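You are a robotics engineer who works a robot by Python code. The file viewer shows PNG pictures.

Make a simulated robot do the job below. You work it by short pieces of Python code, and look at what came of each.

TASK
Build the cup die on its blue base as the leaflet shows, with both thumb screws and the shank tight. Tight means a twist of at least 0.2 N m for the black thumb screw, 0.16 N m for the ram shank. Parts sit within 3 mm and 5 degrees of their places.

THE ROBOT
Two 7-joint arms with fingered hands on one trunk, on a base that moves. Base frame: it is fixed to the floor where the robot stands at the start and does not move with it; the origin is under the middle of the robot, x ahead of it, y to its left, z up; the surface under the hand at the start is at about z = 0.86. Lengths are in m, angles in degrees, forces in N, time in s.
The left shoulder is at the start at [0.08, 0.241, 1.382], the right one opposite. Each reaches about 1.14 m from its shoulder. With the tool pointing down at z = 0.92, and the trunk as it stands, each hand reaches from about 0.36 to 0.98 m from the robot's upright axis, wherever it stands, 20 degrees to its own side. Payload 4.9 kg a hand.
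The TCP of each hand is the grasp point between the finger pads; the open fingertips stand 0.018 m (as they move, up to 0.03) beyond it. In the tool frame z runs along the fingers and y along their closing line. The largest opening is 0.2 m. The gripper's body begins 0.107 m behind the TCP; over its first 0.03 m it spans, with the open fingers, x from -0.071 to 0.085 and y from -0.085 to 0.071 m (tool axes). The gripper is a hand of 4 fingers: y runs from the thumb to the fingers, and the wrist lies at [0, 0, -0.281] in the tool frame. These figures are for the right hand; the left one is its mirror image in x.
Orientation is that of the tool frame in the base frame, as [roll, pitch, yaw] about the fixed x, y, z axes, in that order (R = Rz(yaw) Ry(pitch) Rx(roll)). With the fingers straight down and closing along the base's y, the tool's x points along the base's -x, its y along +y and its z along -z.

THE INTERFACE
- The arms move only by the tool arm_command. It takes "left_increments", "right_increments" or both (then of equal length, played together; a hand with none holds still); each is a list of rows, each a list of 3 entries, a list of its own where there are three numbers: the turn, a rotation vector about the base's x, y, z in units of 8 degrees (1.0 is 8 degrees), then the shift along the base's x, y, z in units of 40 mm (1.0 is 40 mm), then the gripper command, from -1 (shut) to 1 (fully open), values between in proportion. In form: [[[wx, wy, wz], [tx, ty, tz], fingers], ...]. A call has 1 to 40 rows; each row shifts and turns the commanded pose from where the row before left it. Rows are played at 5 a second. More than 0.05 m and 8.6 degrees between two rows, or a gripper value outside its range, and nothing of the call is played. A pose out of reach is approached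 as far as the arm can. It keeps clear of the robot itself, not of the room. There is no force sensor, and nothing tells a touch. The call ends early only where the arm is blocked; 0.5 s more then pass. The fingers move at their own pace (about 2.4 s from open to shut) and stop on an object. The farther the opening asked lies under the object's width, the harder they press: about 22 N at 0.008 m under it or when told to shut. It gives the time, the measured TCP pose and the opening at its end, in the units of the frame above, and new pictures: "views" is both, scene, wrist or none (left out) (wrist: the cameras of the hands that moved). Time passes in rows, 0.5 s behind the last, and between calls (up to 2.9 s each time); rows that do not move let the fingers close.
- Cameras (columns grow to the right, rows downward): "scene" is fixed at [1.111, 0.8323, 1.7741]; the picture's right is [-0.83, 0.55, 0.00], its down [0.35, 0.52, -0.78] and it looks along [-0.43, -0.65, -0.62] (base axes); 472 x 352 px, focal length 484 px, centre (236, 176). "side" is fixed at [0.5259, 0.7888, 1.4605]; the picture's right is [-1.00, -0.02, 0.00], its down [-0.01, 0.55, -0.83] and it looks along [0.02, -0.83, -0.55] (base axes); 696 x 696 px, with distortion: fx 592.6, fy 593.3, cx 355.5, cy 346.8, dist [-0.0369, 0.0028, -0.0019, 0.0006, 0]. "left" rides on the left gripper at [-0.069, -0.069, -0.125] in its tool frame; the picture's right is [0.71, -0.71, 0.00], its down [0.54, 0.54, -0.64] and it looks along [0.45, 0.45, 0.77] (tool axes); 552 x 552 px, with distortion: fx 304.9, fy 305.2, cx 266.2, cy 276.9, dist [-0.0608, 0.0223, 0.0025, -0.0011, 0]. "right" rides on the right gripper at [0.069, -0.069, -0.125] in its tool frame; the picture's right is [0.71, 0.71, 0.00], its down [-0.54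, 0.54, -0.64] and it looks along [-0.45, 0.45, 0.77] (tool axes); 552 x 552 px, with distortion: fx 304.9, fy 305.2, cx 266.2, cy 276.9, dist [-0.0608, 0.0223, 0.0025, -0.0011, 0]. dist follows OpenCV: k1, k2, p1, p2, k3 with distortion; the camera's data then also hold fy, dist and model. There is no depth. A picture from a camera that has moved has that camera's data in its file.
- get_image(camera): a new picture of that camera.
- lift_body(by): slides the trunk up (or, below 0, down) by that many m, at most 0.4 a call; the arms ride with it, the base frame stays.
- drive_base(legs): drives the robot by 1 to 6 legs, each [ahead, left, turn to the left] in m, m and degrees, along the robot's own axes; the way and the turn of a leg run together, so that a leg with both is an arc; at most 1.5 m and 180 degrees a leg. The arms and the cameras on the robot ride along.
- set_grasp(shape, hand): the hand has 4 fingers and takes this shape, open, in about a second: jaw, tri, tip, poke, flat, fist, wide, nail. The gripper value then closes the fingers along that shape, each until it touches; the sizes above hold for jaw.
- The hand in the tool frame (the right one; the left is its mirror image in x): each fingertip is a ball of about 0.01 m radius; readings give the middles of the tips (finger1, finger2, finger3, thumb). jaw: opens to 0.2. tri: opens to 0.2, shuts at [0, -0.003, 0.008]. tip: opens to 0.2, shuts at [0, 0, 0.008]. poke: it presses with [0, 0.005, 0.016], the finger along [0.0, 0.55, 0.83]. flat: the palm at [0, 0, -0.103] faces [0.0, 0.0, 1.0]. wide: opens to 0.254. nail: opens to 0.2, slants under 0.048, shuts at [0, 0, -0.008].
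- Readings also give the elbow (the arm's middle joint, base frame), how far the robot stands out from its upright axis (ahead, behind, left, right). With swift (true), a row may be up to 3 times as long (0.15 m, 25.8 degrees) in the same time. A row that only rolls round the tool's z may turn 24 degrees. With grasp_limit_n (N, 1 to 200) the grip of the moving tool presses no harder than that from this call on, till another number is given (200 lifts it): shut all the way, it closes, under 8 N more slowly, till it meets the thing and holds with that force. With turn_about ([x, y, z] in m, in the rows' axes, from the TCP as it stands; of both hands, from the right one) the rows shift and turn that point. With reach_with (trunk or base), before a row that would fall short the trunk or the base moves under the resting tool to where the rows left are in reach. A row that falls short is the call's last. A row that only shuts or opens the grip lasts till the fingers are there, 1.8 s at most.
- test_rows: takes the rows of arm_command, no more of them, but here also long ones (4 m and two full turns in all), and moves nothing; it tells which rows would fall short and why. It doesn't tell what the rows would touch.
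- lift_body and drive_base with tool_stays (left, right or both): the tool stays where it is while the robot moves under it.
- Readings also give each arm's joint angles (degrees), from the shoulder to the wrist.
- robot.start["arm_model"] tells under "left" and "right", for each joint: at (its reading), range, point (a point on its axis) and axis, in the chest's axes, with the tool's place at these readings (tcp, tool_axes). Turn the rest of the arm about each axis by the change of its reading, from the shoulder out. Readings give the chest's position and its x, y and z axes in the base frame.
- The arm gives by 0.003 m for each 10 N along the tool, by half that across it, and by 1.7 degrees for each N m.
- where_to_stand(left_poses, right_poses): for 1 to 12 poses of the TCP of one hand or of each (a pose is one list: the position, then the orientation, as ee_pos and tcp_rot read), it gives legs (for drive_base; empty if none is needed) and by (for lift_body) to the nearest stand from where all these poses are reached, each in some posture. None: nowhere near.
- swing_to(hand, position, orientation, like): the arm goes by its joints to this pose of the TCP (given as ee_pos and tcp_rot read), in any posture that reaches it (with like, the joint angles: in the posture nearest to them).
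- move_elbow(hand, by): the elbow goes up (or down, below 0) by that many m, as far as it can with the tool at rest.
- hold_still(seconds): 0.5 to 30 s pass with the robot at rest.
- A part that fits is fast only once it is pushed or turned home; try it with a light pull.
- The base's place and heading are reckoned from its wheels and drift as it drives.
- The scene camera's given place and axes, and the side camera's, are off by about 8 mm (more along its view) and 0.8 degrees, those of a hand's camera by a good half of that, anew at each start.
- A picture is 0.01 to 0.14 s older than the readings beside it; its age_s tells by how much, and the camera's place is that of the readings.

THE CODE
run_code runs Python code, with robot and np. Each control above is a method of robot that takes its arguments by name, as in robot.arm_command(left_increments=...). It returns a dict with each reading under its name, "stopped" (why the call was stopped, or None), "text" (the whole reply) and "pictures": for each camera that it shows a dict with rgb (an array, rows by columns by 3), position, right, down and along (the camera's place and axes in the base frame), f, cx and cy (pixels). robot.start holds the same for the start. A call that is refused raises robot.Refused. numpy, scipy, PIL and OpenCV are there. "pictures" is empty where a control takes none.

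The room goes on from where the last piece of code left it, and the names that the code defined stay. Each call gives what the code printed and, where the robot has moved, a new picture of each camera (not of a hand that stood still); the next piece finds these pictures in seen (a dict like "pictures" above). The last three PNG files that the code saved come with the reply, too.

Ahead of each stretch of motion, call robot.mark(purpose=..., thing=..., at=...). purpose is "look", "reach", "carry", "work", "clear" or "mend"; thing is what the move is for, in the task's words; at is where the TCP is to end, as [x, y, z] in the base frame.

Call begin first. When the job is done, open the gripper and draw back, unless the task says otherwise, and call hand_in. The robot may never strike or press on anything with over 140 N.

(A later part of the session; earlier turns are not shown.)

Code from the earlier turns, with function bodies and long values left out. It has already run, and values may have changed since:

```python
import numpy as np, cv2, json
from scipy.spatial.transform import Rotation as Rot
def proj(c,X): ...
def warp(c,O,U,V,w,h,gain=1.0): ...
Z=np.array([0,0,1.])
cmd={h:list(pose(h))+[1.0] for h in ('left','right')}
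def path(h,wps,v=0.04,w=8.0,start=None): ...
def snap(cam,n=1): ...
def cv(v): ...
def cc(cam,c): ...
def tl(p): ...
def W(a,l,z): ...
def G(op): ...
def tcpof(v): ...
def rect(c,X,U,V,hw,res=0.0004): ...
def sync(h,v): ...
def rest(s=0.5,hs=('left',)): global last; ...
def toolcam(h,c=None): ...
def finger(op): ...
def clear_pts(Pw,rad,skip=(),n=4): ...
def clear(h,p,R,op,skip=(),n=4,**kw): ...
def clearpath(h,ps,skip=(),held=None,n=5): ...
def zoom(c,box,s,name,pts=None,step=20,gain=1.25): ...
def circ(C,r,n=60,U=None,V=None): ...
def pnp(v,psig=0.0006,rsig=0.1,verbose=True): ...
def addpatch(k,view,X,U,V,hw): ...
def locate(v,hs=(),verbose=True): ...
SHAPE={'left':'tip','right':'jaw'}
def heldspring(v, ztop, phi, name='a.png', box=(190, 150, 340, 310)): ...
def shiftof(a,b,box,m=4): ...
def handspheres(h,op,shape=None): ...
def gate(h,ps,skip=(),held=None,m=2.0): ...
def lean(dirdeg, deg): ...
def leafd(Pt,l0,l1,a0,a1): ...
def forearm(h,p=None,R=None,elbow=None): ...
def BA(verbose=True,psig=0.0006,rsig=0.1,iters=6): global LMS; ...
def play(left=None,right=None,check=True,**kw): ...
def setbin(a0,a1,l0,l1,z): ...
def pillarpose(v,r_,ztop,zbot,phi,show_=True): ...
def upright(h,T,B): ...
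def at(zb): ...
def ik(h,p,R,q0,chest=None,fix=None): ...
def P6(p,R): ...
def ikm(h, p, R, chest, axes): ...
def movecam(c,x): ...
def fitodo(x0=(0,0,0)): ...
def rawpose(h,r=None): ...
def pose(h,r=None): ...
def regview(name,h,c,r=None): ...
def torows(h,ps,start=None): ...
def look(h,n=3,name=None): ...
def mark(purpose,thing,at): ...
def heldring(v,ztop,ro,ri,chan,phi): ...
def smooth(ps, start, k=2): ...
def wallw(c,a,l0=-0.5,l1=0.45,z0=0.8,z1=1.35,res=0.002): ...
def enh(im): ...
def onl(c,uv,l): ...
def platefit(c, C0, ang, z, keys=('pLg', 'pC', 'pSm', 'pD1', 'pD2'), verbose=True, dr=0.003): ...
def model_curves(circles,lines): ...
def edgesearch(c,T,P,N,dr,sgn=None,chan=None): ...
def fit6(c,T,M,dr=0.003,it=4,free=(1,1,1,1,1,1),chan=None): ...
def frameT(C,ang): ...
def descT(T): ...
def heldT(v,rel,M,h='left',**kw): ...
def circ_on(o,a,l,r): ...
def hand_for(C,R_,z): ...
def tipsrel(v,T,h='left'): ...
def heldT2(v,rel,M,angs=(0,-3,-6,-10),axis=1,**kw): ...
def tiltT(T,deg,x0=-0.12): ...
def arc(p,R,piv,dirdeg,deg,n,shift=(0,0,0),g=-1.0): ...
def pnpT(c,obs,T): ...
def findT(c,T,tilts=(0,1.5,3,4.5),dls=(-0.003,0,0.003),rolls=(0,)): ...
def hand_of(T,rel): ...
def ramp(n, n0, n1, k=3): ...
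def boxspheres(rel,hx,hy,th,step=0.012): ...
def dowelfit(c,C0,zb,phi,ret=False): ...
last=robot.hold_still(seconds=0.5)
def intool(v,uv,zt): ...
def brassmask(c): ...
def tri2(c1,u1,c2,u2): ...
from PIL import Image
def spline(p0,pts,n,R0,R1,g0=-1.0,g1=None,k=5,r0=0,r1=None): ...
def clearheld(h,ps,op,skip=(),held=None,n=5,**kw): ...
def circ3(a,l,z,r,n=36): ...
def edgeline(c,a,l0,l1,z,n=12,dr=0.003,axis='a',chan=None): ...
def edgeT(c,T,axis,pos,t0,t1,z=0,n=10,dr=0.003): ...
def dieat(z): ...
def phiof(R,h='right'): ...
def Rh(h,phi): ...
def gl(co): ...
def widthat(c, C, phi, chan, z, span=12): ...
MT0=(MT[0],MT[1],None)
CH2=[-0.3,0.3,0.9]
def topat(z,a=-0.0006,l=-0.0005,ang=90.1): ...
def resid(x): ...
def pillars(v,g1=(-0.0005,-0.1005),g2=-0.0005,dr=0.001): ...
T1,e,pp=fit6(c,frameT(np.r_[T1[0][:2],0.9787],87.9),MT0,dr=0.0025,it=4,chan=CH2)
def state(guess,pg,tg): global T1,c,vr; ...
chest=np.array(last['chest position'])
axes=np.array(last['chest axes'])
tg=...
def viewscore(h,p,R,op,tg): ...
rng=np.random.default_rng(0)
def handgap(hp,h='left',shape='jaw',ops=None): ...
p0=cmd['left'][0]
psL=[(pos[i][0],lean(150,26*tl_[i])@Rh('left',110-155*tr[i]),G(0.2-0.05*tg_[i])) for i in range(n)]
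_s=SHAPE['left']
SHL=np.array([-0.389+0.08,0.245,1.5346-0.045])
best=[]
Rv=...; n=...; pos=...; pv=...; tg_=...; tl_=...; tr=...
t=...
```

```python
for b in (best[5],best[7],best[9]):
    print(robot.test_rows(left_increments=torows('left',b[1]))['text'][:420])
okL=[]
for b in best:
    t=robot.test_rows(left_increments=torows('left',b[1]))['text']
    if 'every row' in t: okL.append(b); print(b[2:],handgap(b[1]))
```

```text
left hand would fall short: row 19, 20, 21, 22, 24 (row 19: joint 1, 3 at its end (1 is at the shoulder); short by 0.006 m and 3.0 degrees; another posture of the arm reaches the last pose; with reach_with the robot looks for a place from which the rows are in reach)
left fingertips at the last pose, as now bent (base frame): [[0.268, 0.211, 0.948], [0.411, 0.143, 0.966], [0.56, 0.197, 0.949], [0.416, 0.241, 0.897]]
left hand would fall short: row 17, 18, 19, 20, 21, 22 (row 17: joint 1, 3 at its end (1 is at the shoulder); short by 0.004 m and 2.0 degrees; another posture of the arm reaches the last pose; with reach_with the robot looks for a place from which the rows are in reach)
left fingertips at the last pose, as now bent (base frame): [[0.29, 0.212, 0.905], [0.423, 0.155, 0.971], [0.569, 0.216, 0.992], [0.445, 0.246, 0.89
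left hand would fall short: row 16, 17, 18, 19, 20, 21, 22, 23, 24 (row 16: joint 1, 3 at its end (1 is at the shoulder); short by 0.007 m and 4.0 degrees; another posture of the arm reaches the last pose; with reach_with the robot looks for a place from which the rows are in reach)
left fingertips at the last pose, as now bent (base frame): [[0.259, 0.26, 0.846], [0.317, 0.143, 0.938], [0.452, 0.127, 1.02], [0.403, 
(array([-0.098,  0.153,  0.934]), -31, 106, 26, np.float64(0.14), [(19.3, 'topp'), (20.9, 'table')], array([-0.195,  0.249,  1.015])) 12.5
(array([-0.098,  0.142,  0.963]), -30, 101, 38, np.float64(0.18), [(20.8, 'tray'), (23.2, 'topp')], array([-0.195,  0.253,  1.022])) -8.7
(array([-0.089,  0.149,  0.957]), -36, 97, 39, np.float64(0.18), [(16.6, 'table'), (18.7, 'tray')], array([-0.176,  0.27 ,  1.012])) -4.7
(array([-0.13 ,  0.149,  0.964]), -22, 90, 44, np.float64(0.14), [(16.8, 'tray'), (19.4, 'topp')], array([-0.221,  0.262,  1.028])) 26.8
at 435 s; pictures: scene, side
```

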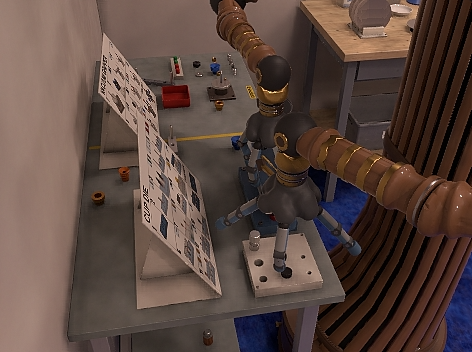

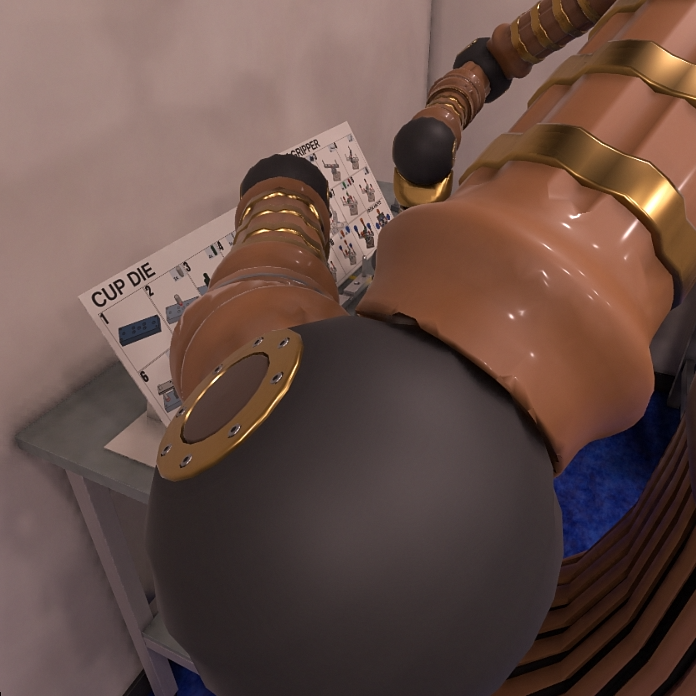

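```python
b=okL[3]
mark('mend','top plate',b[1][-1][0])
last=robot.set_grasp(shape='jaw',hand='left'); cmd['left'][2]=1.0; SHAPE['left']='jaw'
r=play(left=b[1])
vl=look('left',6); cl_=cv(vl)
uv=proj(cl_,np.array([W(0,0.13,0.86),W(0,-0.13,0.86),W(0,0.13,1.0),W(0,-0.13,1.0),W(-0.055,0.13,0.86),W(-0.055,-0.13,0.86)])); print(uv)
x0,y0=np.maximum(uv.min(0)-15,0).astype(int); x1,y1=np.minimum(uv.max(0)+15,552).astype(int)
zoom(cl_,(x0,y0,x1,y1),5,'a.png',None,gain=1.7)
```

```text
t 441.7 stopped None
left pos [0.3908 0.2166 0.9632] err mm [ 0.3 -0.2 -0.5] rot err [-0.2  0.1  0.1] open 0.1394 q [96.4, 67.2, -146.9, 131.7, 70.0, -39.3, -34.7]
L152 err mm [ 0.   0.1 -0.2] rot [-0.21  0.09  0.06]
[[371.2166 286.9197]
 [218.7379 242.1504]
 [280.0547 408.6295]
 [148.1368 305.5334]
 [360.5058 242.47  ]
 [201.0802 212.9111]]
at 442 s; pictures: scene, left, side, a.png
```

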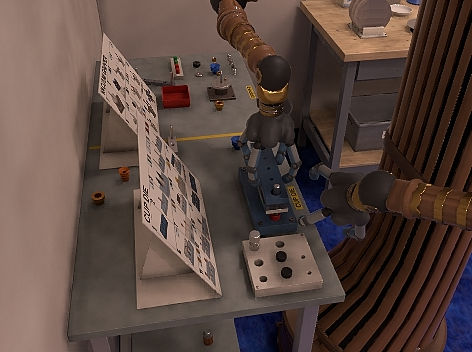

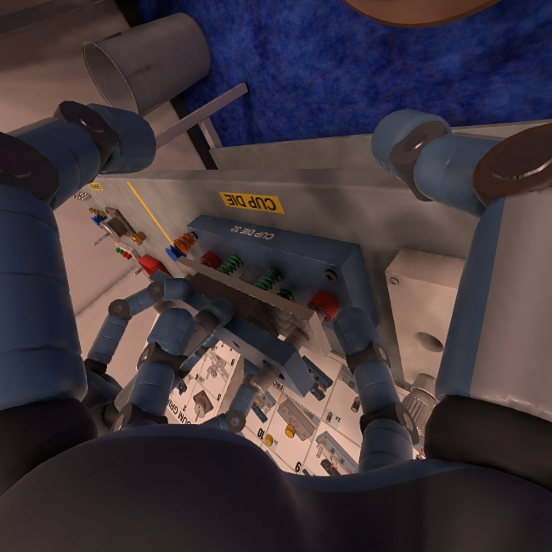

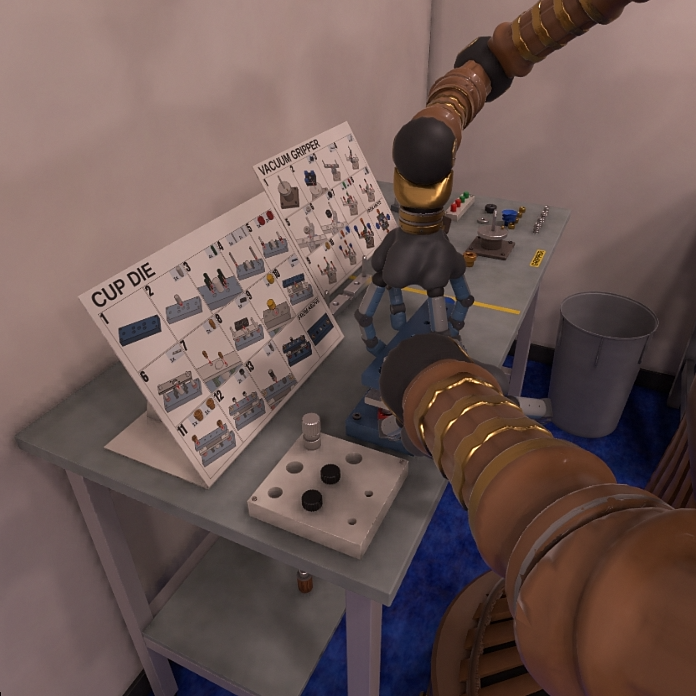

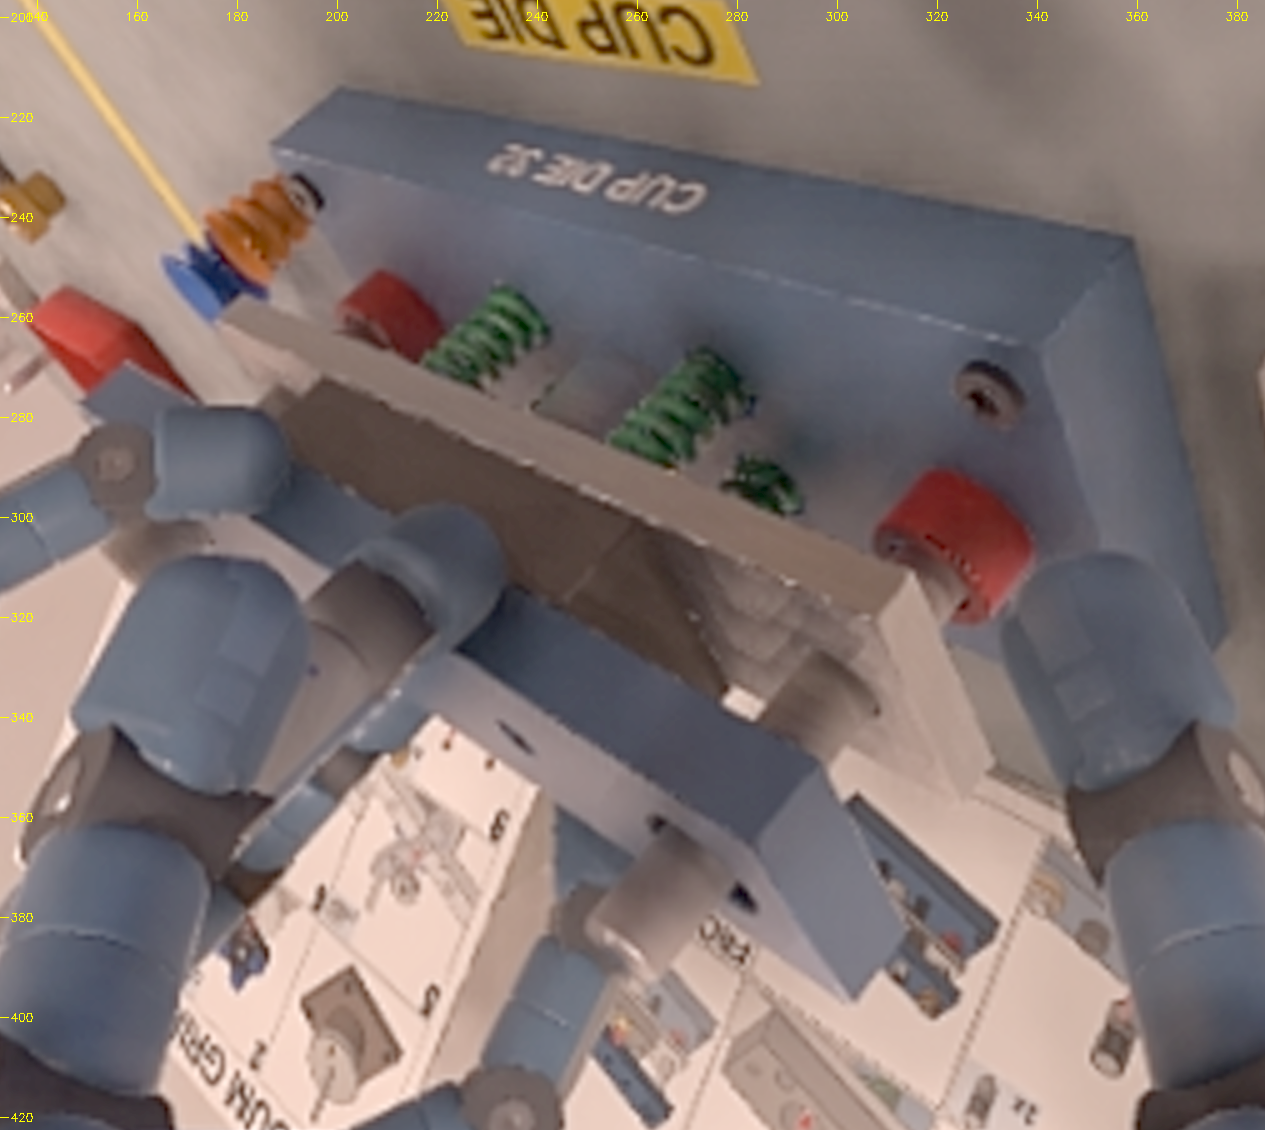

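```python
def virt(c,tgt,name,w=1300,h=900,fov=0.34,lines=(),gain=1.7,col=(0,255,0)):
    d=tgt-c['position']; D=np.linalg.norm(d); d/=D; r=np.cross(d,Z); r/=np.linalg.norm(r); dn_=np.cross(d,r); s=fov/w
    O=tgt-r*s*w/2-dn_*s*h/2; im=np.ascontiguousarray(warp(c,O,r*s,dn_*s,w,h,gain))
    def pr(P):
        q=np.array(P)-c['position']; q=q*(D/(q@d))[...,None]+c['position']-O; return np.stack([q@r/s,q@dn_/s],-1)
    for L in lines:
        for u in pr(np.array(L)): cv2.circle(im,(int(round(u[0])),int(round(u[1]))),1,col,-1)
    if name: Image.fromarray(im).save(name)
    return im,pr
def seg3(p,q,n=None): p=np.array(p);q=np.array(q); return [W(*(p+(q-p)*t)) for t in np.linspace(0,1,n or max(3,int(np.linalg.norm(q-p)/0.004)))]
def boxl(ha,hl,z0,z1,a0=-0.0006,l0=-0.0005):
    f=a0-ha;b=a0+ha;L=l0+hl;Rr=l0-hl
    return [seg3((f,Rr,z),(f,L,z)) for z in (z0,z1)]+[seg3((f,L,z),(b,L,z)) for z in (z0,z1)]+[seg3((a,l,z0),(a,l,z1)) for a,l in ((f,Rr),(f,L),(b,L))]
def cyl(c,a,l,r,z0,z1):
    d=tl(c['position'])[:2]-[a,l]; d/=np.linalg.norm(d); n=np.array([-d[1],d[0]])*r
    return [seg3((a+s*n[0],l+s*n[1],z0),(a+s*n[0],l+s*n[1],z1)) for s in (1,-1)]
def nominal(c): return boxl(0.054,0.13,0.8613,0.8915)+boxl(0.029,0.12,0.9245,0.9345)+boxl(0.028,0.059,0.9345,0.9585)+boxl(0.0285,0.125,0.9585,0.9785)+cyl(c,-0.0006,0.0993,0.008,0.9065,0.998)+cyl(c,-0.0006,-0.1007,0.01,0.9065,0.998)+sum([cyl(c,a,l,0.0085,0.8915,0.9245) for a,l in ((-0.0172,0.0358),(0.016,0.0357),(-0.0173,-0.0372))],[])
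virt(cl_,W(-0.01,0.02,0.93),'a.png',fov=0.26); virt(cl_,W(-0.01,0.02,0.93),'b.png',fov=0.26,lines=nominal(cl_))
sc=cc('scene',snap('scene',8)); virt(sc,W(0,0.0,0.93),'c.png',w=800,h=1000,fov=0.22)
```

```text
at 442 s; pictures: a.png, b.png, c.png
```

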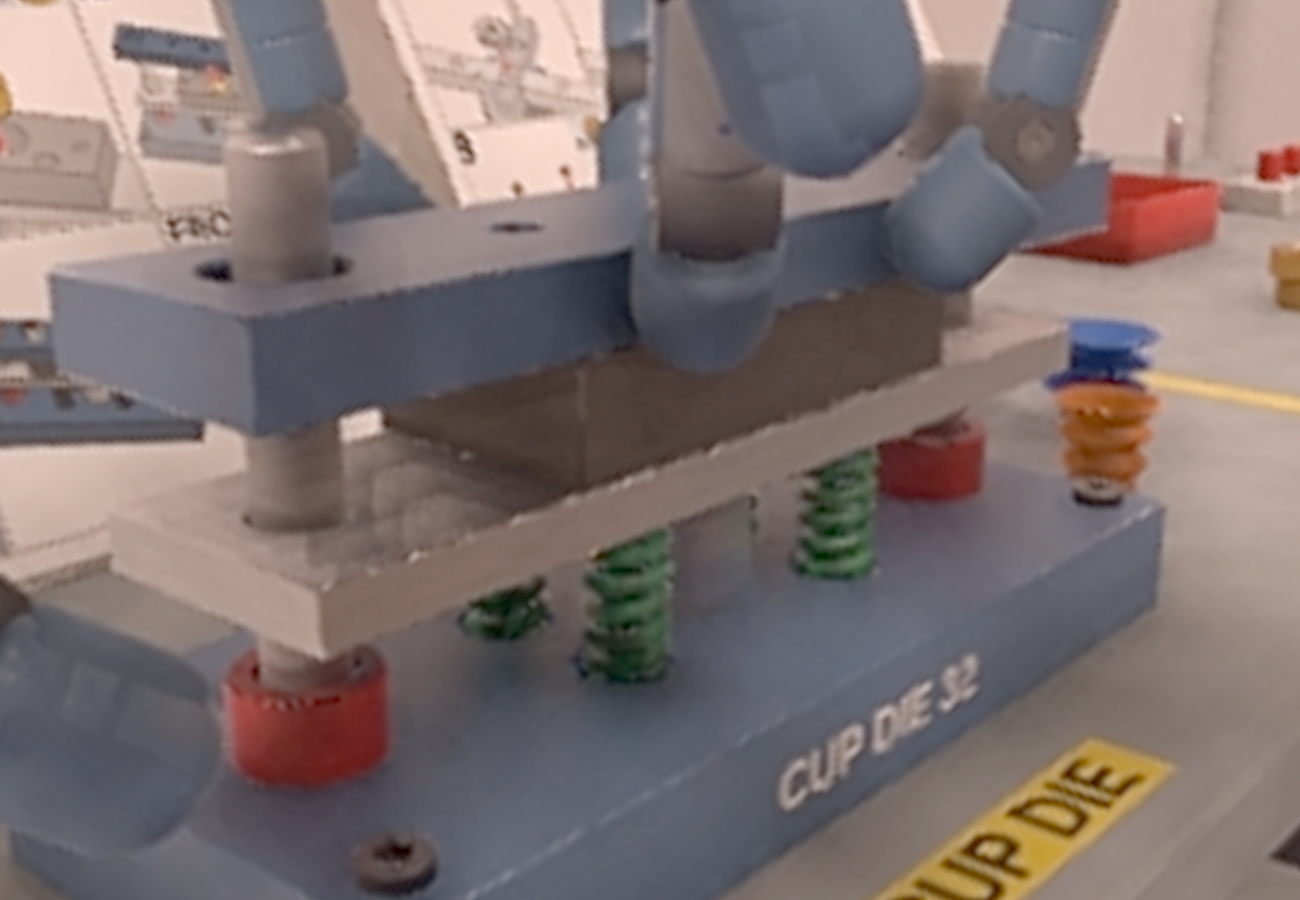

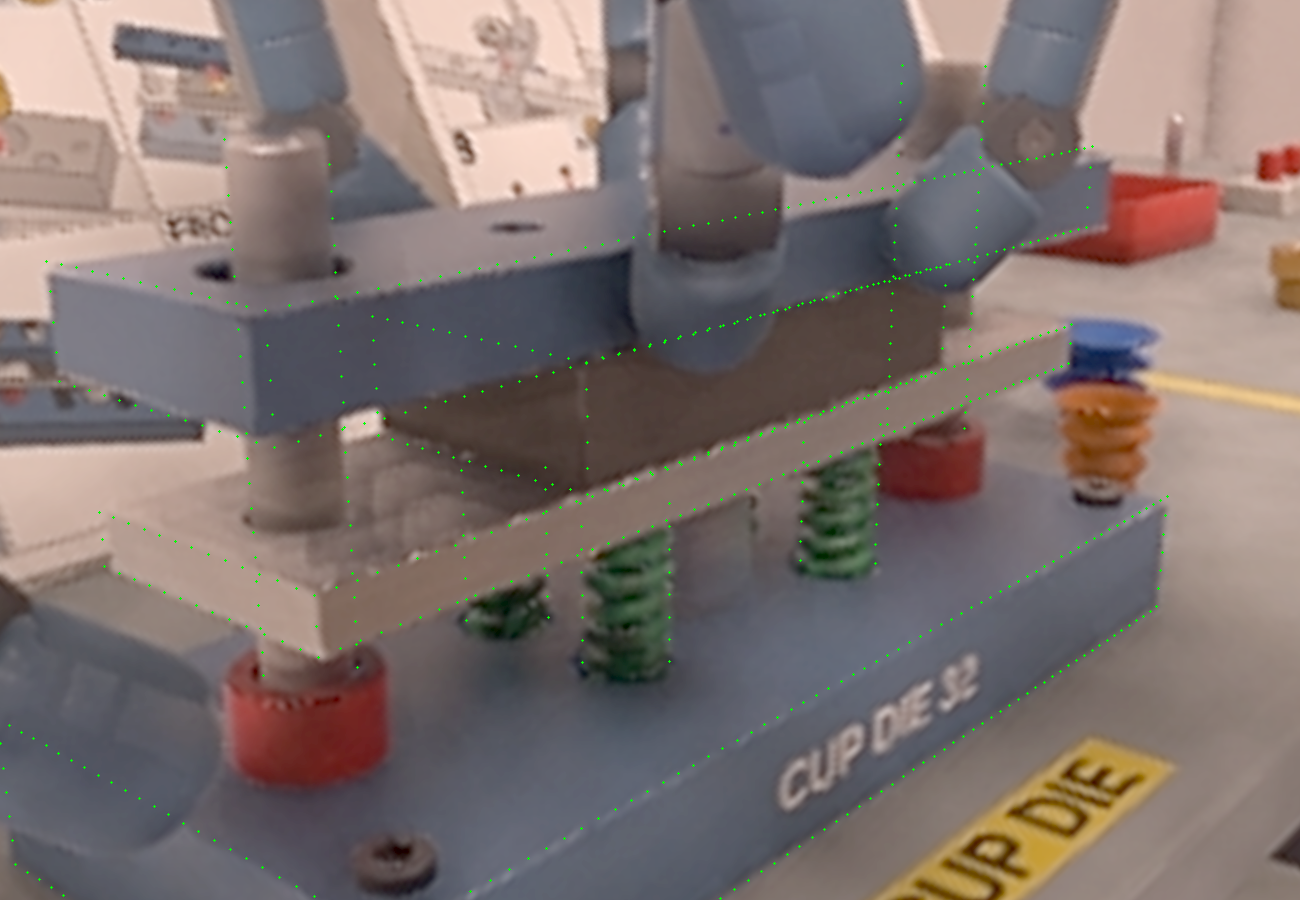

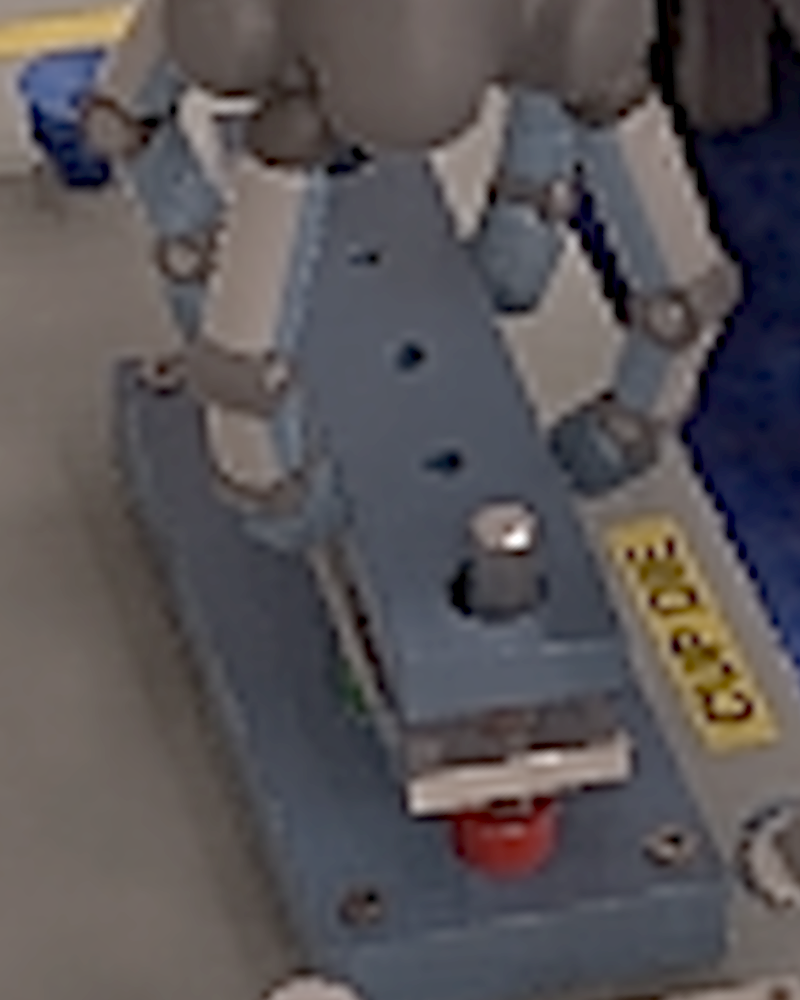

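```python
vr=look('right',5)
ims=[]
for v_ in ('R144','R147',vr):
    c=cv(v_); L=[seg3((0.0534,-0.13,0.8915),(0.0534,0.0,0.8915)),seg3((-0.11,-0.13,0.8613),(-0.11,0.3,0.8613),60),circ3(-0.0008,-0.1005,0.998,0.0082,16),circ3(-0.0006,0.0995,0.998,0.0065,12)]
    im=cv2.resize((255*(c['rgb']/255.)**(1/1.6)).astype(np.uint8)[0:430,140:450],None,fx=2,fy=2,interpolation=cv2.INTER_CUBIC)
    for l_ in L:
        for u in proj(c,np.array(l_)): cv2.circle(im,(int((u[0]-140+.5)*2),int((u[1]+.5)*2)),1,(0,255,0),-1)
    ims.append(im)
Image.fromarray(np.hstack(ims)).save('a.png')
virt(cl_,W(-0.0,-0.1,0.95),'b.png',w=900,h=900,fov=0.14,lines=cyl(cl_,-0.0006,-0.1007,0.01,0.9065,0.998)+cyl(cl_,-0.0056,-0.1007,0.01,0.985,0.998))
```

```text
R153 err mm [-0.3  1.3 -0.1] rot [ 0.21 -0.06 -0.6 ]
at 442 s; pictures: a.png, b.png
```

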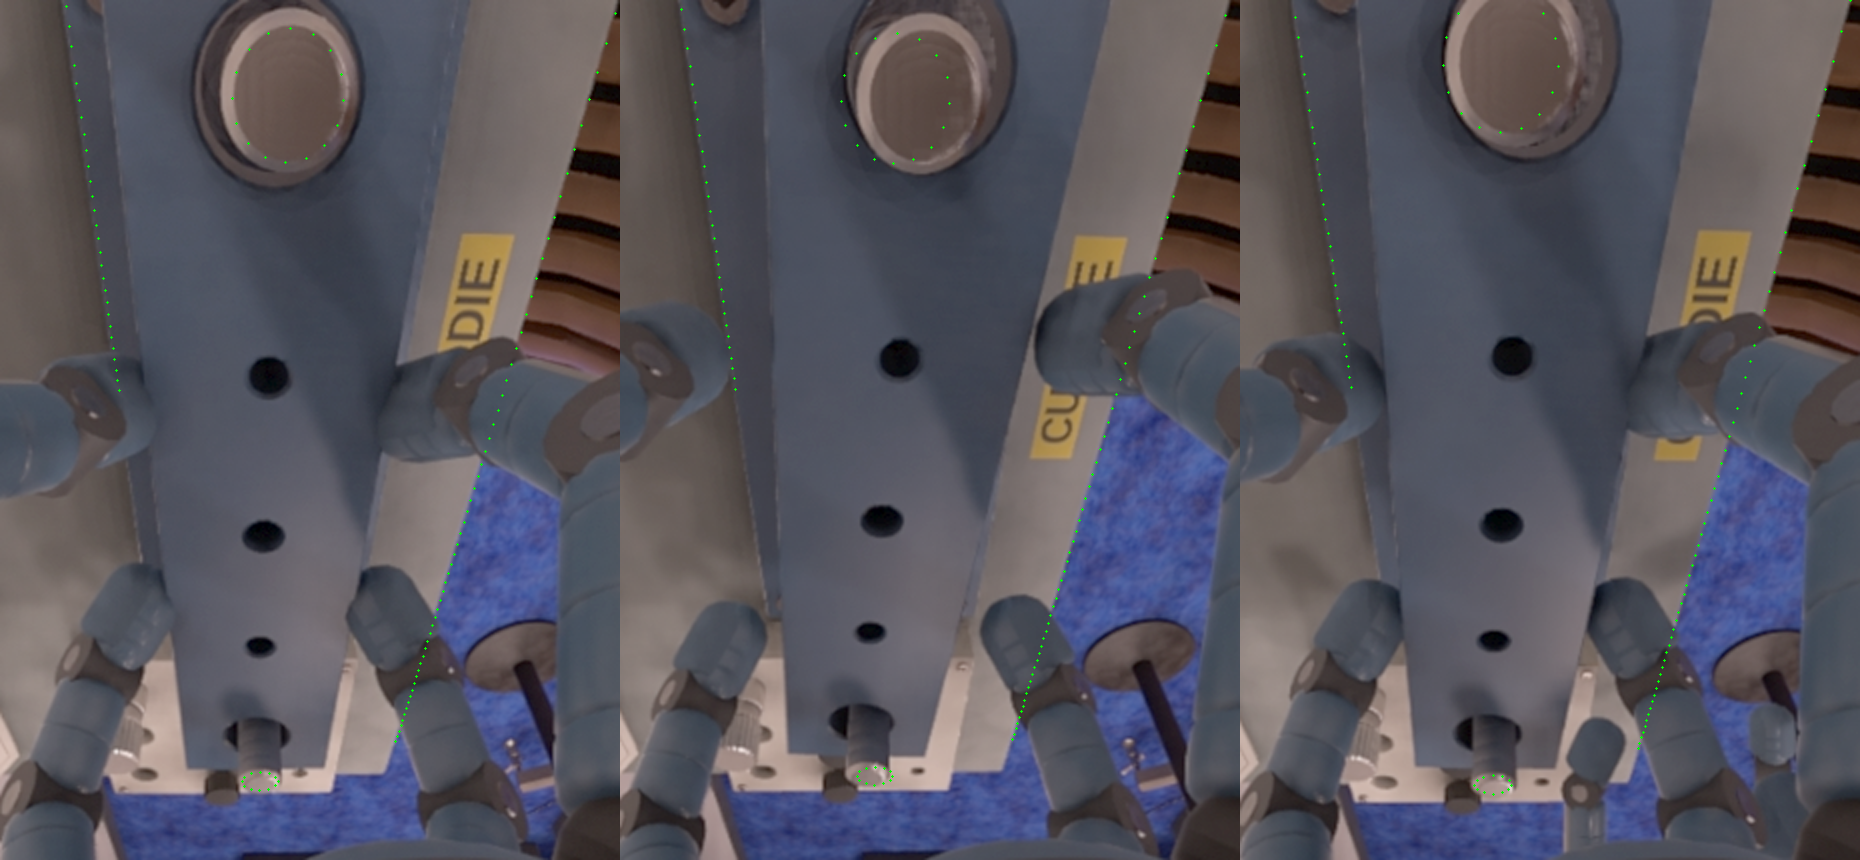

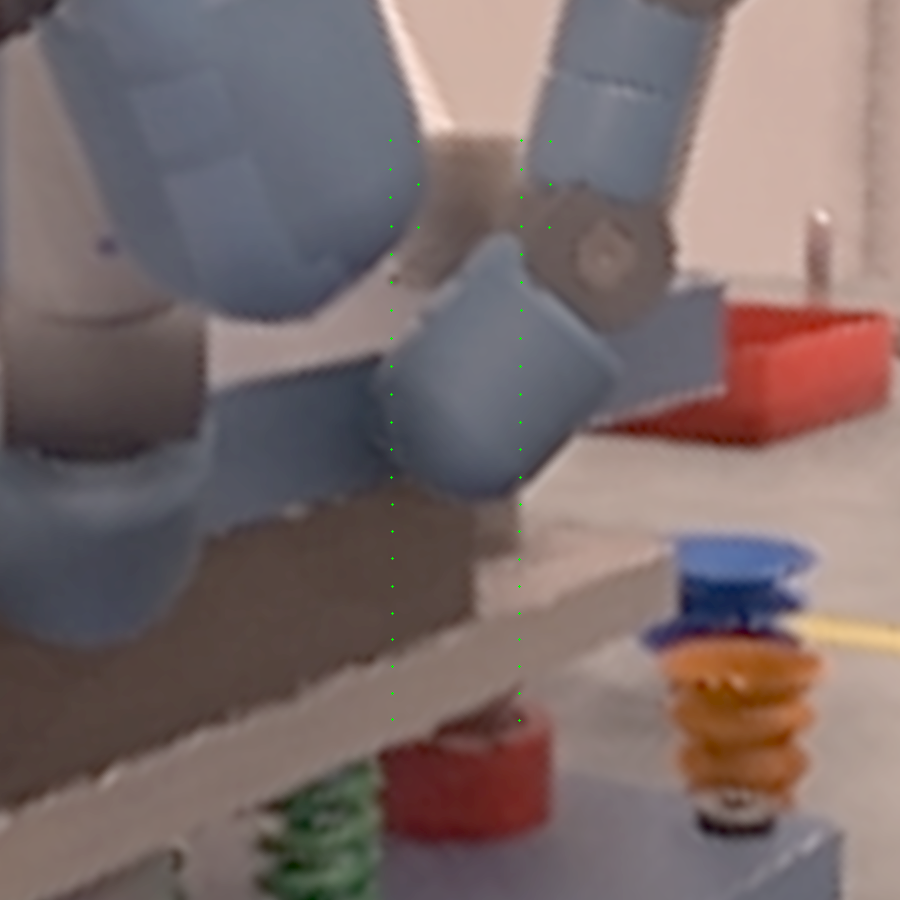

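```python
c=cv(vr)
T1,e,pp=fit6(c,T1,MT0,dr=0.002,it=4,chan=CH2); print(descT(T1),e)
C,_,pp2=pillars(vr,(-0.0055,-0.1008),-0.0002,dr=0.001)
def boxT(T,hx,hy,th):
    f=lambda x,y,z: tl(T[0]+T[1]@np.array([x,y,z]))
    return [seg3(f(-hx,hy,z),f(hx,hy,z)) for z in (0,-th)]+[seg3(f(hx,-hy,z),f(hx,hy,z)) for z in (0,-th)]+[seg3(f(x,y,0),f(x,y,-th),8) for x,y in ((-hx,hy),(hx,hy),(hx,-hy))]
vl=look('left',6); cl_=cv(vl)
virt(cl_,W(-0.01,0.02,0.93),'b.png',fov=0.26,lines=boxT(T1,0.125,0.0285,0.02)+boxl(0.054,0.13,0.8613,0.8915)+boxl(0.029,0.12,0.9245,0.9345))
zoom(c,(225,0,345,100),7,'a.png',pp2,gain=1.7)
```

```text
centre [-0.0025 -0.0017  0.9787] ang 87.83  slope along -0.32 across -0.87 0.19024839138095267
R153 thick [  -4.9 -100.6  998. ] 8.54 0.06 thin sides [ 6.7 -9. ] mid [-1.18]
L154 err mm [ 0.   0.1 -0.2] rot [-0.21  0.09  0.06]
at 442 s; pictures: b.png, a.png
```

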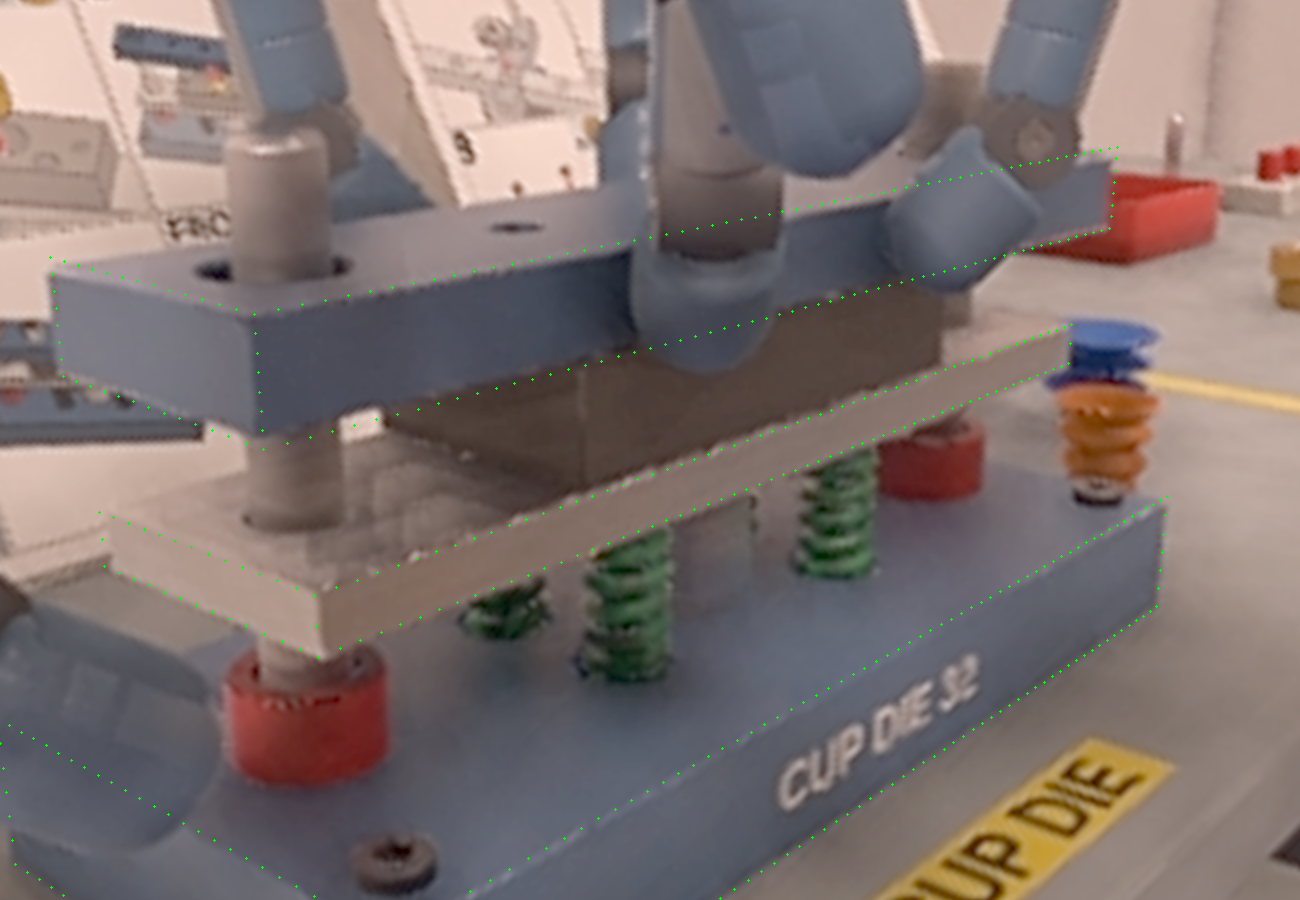

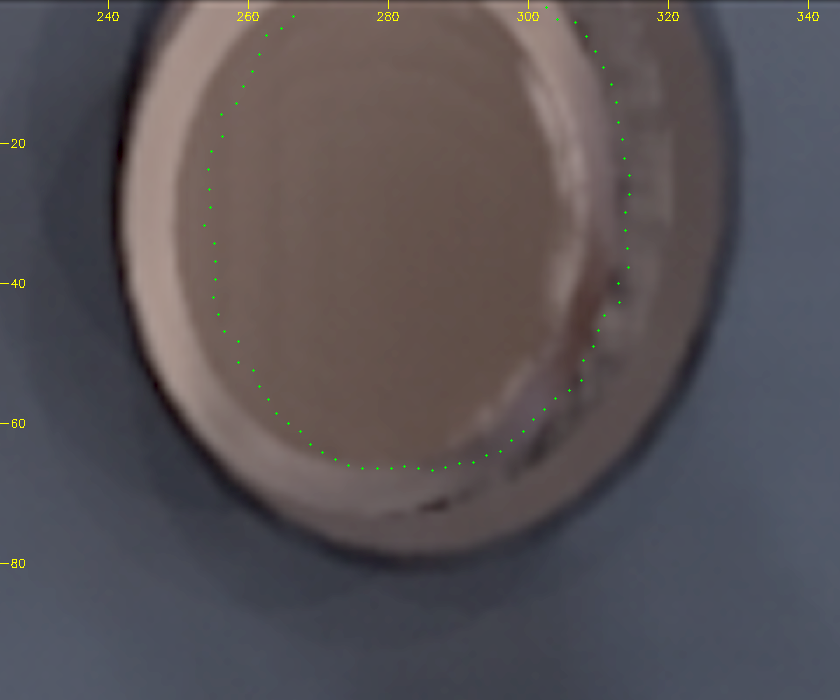

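```python
p=W(-0.0026,-0.0017,0.9762); Rg=Rh('right',87.9)
sync('right',vr)
ps=[(0.5*(p+cmd['right'][0]),Rh('right',89),G(0.092)),(p,Rg,G(0.098)),(p,Rg,G(0.098))]
mark('mend','top plate',W(0,0,0.977))
r=play(right=ps)
state((-0.0027,-0.0017,87.6),(-0.003,-0.1006),-0.0008)
```

```text
t 442.8 stopped None
right pos [0.4447 0.0267 0.9765] err mm [ 0.9 -0.3  0.3] rot err [-0.2 -0.1  0.2] open 0.0973 q [36.8, 59.5, -116.8, 125.3, 50.0, -88.7, -33.6]
R155 err mm [ 0.5 -0.6  0. ] rot [-0.21 -0.1   0.15]
centre [-0.0021 -0.0022  0.979 ] ang 87.83  slope along -0.65 across -0.16 0.17
tips in part frame [[-41.6, 42.6, -11.3], [41.6, 41.3, -11.2], [41.8, -42.3, -10.5], [-41.3, -41.7, -11.2]]
R155 thick [  -2.4 -101.3  998. ] 8.21 0.05 thin sides [ 7.8 -8.6] mid [-0.38]
0.1 [  1.7  97.7 977.9]
-0.1 [  -5.9 -102.1  980.2]
at 443 s; pictures: scene, right, side, a.png
```

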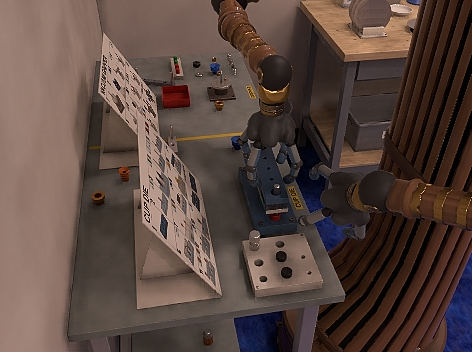

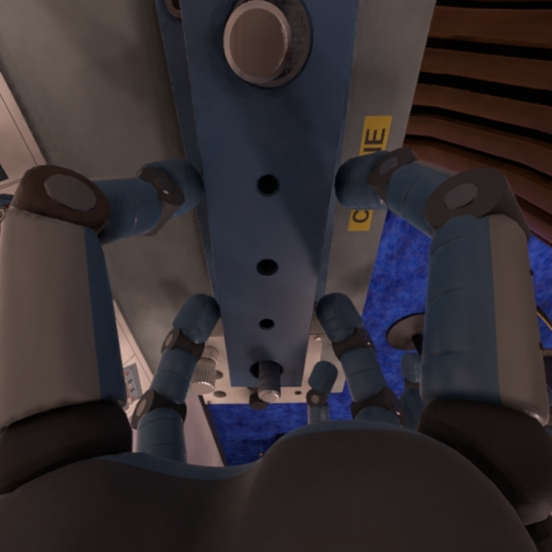

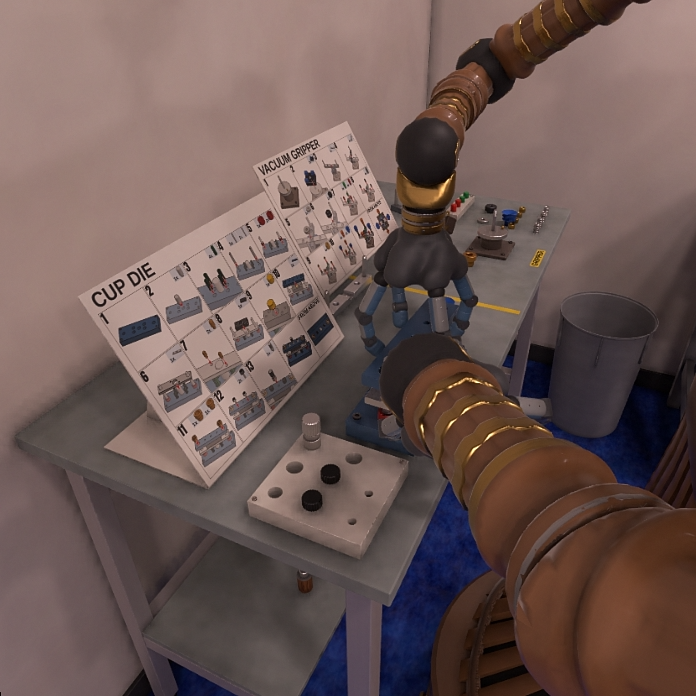

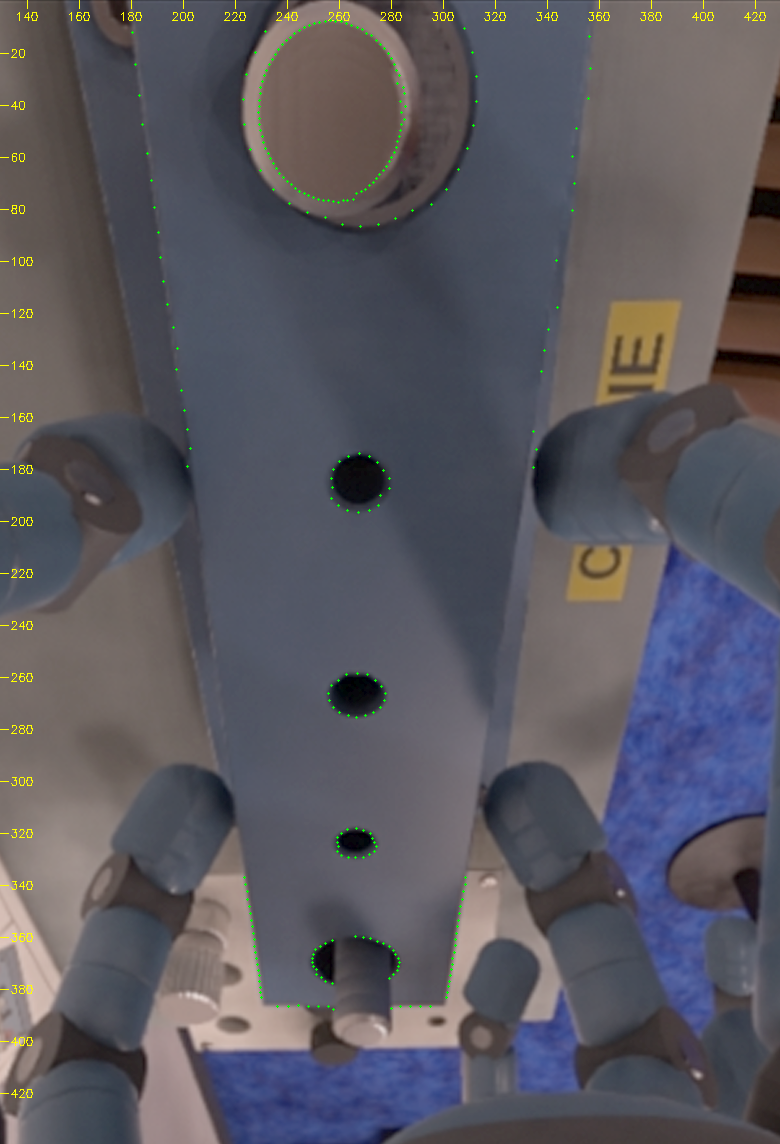

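```python
p,R,_=cmd['right']
ps=[(p,R,-1.0)]*2+path('right',[dict(d=Z*0.011,n=3)],start=(p,R,-1.0))
r=play(right=ps)
vr=look('right'); c=cv(vr); pt,Rt=tcpof(vr)
T1,e,pp=fit6(c,(T1[0]+Z*0.009,T1[1]),MT0,dr=0.004,it=6,chan=CH2); print(descT(T1),e); tipsrel(vr,T1,'right')
relP=(Rt.T@(T1[0]-pt),Rt.T@T1[1])
C,_,pp2=pillars(vr,(-0.002,-0.101),-0.0005,dr=0.0012)
zoom(c,(130,0,430,440),2.6,'a.png',list(pp)+pp2,gain=1.6)
vl=look('left',6); cl_=cv(vl)
virt(cl_,W(-0.01,0.02,0.93),'b.png',fov=0.26,lines=boxl(0.054,0.13,0.8613,0.8915)+boxl(0.029,0.12,0.9245,0.9345)+boxl(0.028,0.059,0.9345,0.9585))
```

```text
t 445.5 stopped None
right pos [0.443  0.0263 0.9873] err mm [-0.8 -0.7  0.1] rot err [-0.2 -0.1  0.2] open 0.0763 q [36.8, 60.0, -115.9, 126.5, 50.9, -89.7, -33.3]
R156 err mm [-0.6 -1.6 -0.3] rot [-0.18 -0.11  0.2 ]
centre [-0.0043 -0.0046  0.9908] ang 87.98  slope along -0.18 across 1.25 0.19467063213551222
tips in part frame [[-26.6, 32.2, -10.4], [26.3, 32.1, -10.1], [26.9, -34.6, -8.5], [-30.2, -33.7, -9.1]]
R156 thick [  -2.3 -101.4  998. ] 8.43 0.08 thin sides [ 6.9 -9. ] mid [-1.05]
L157 err mm [-0.2  0.2  0.2] rot [-0.21  0.09  0.07]
at 445 s; pictures: scene, right, side, a.png, b.png
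```

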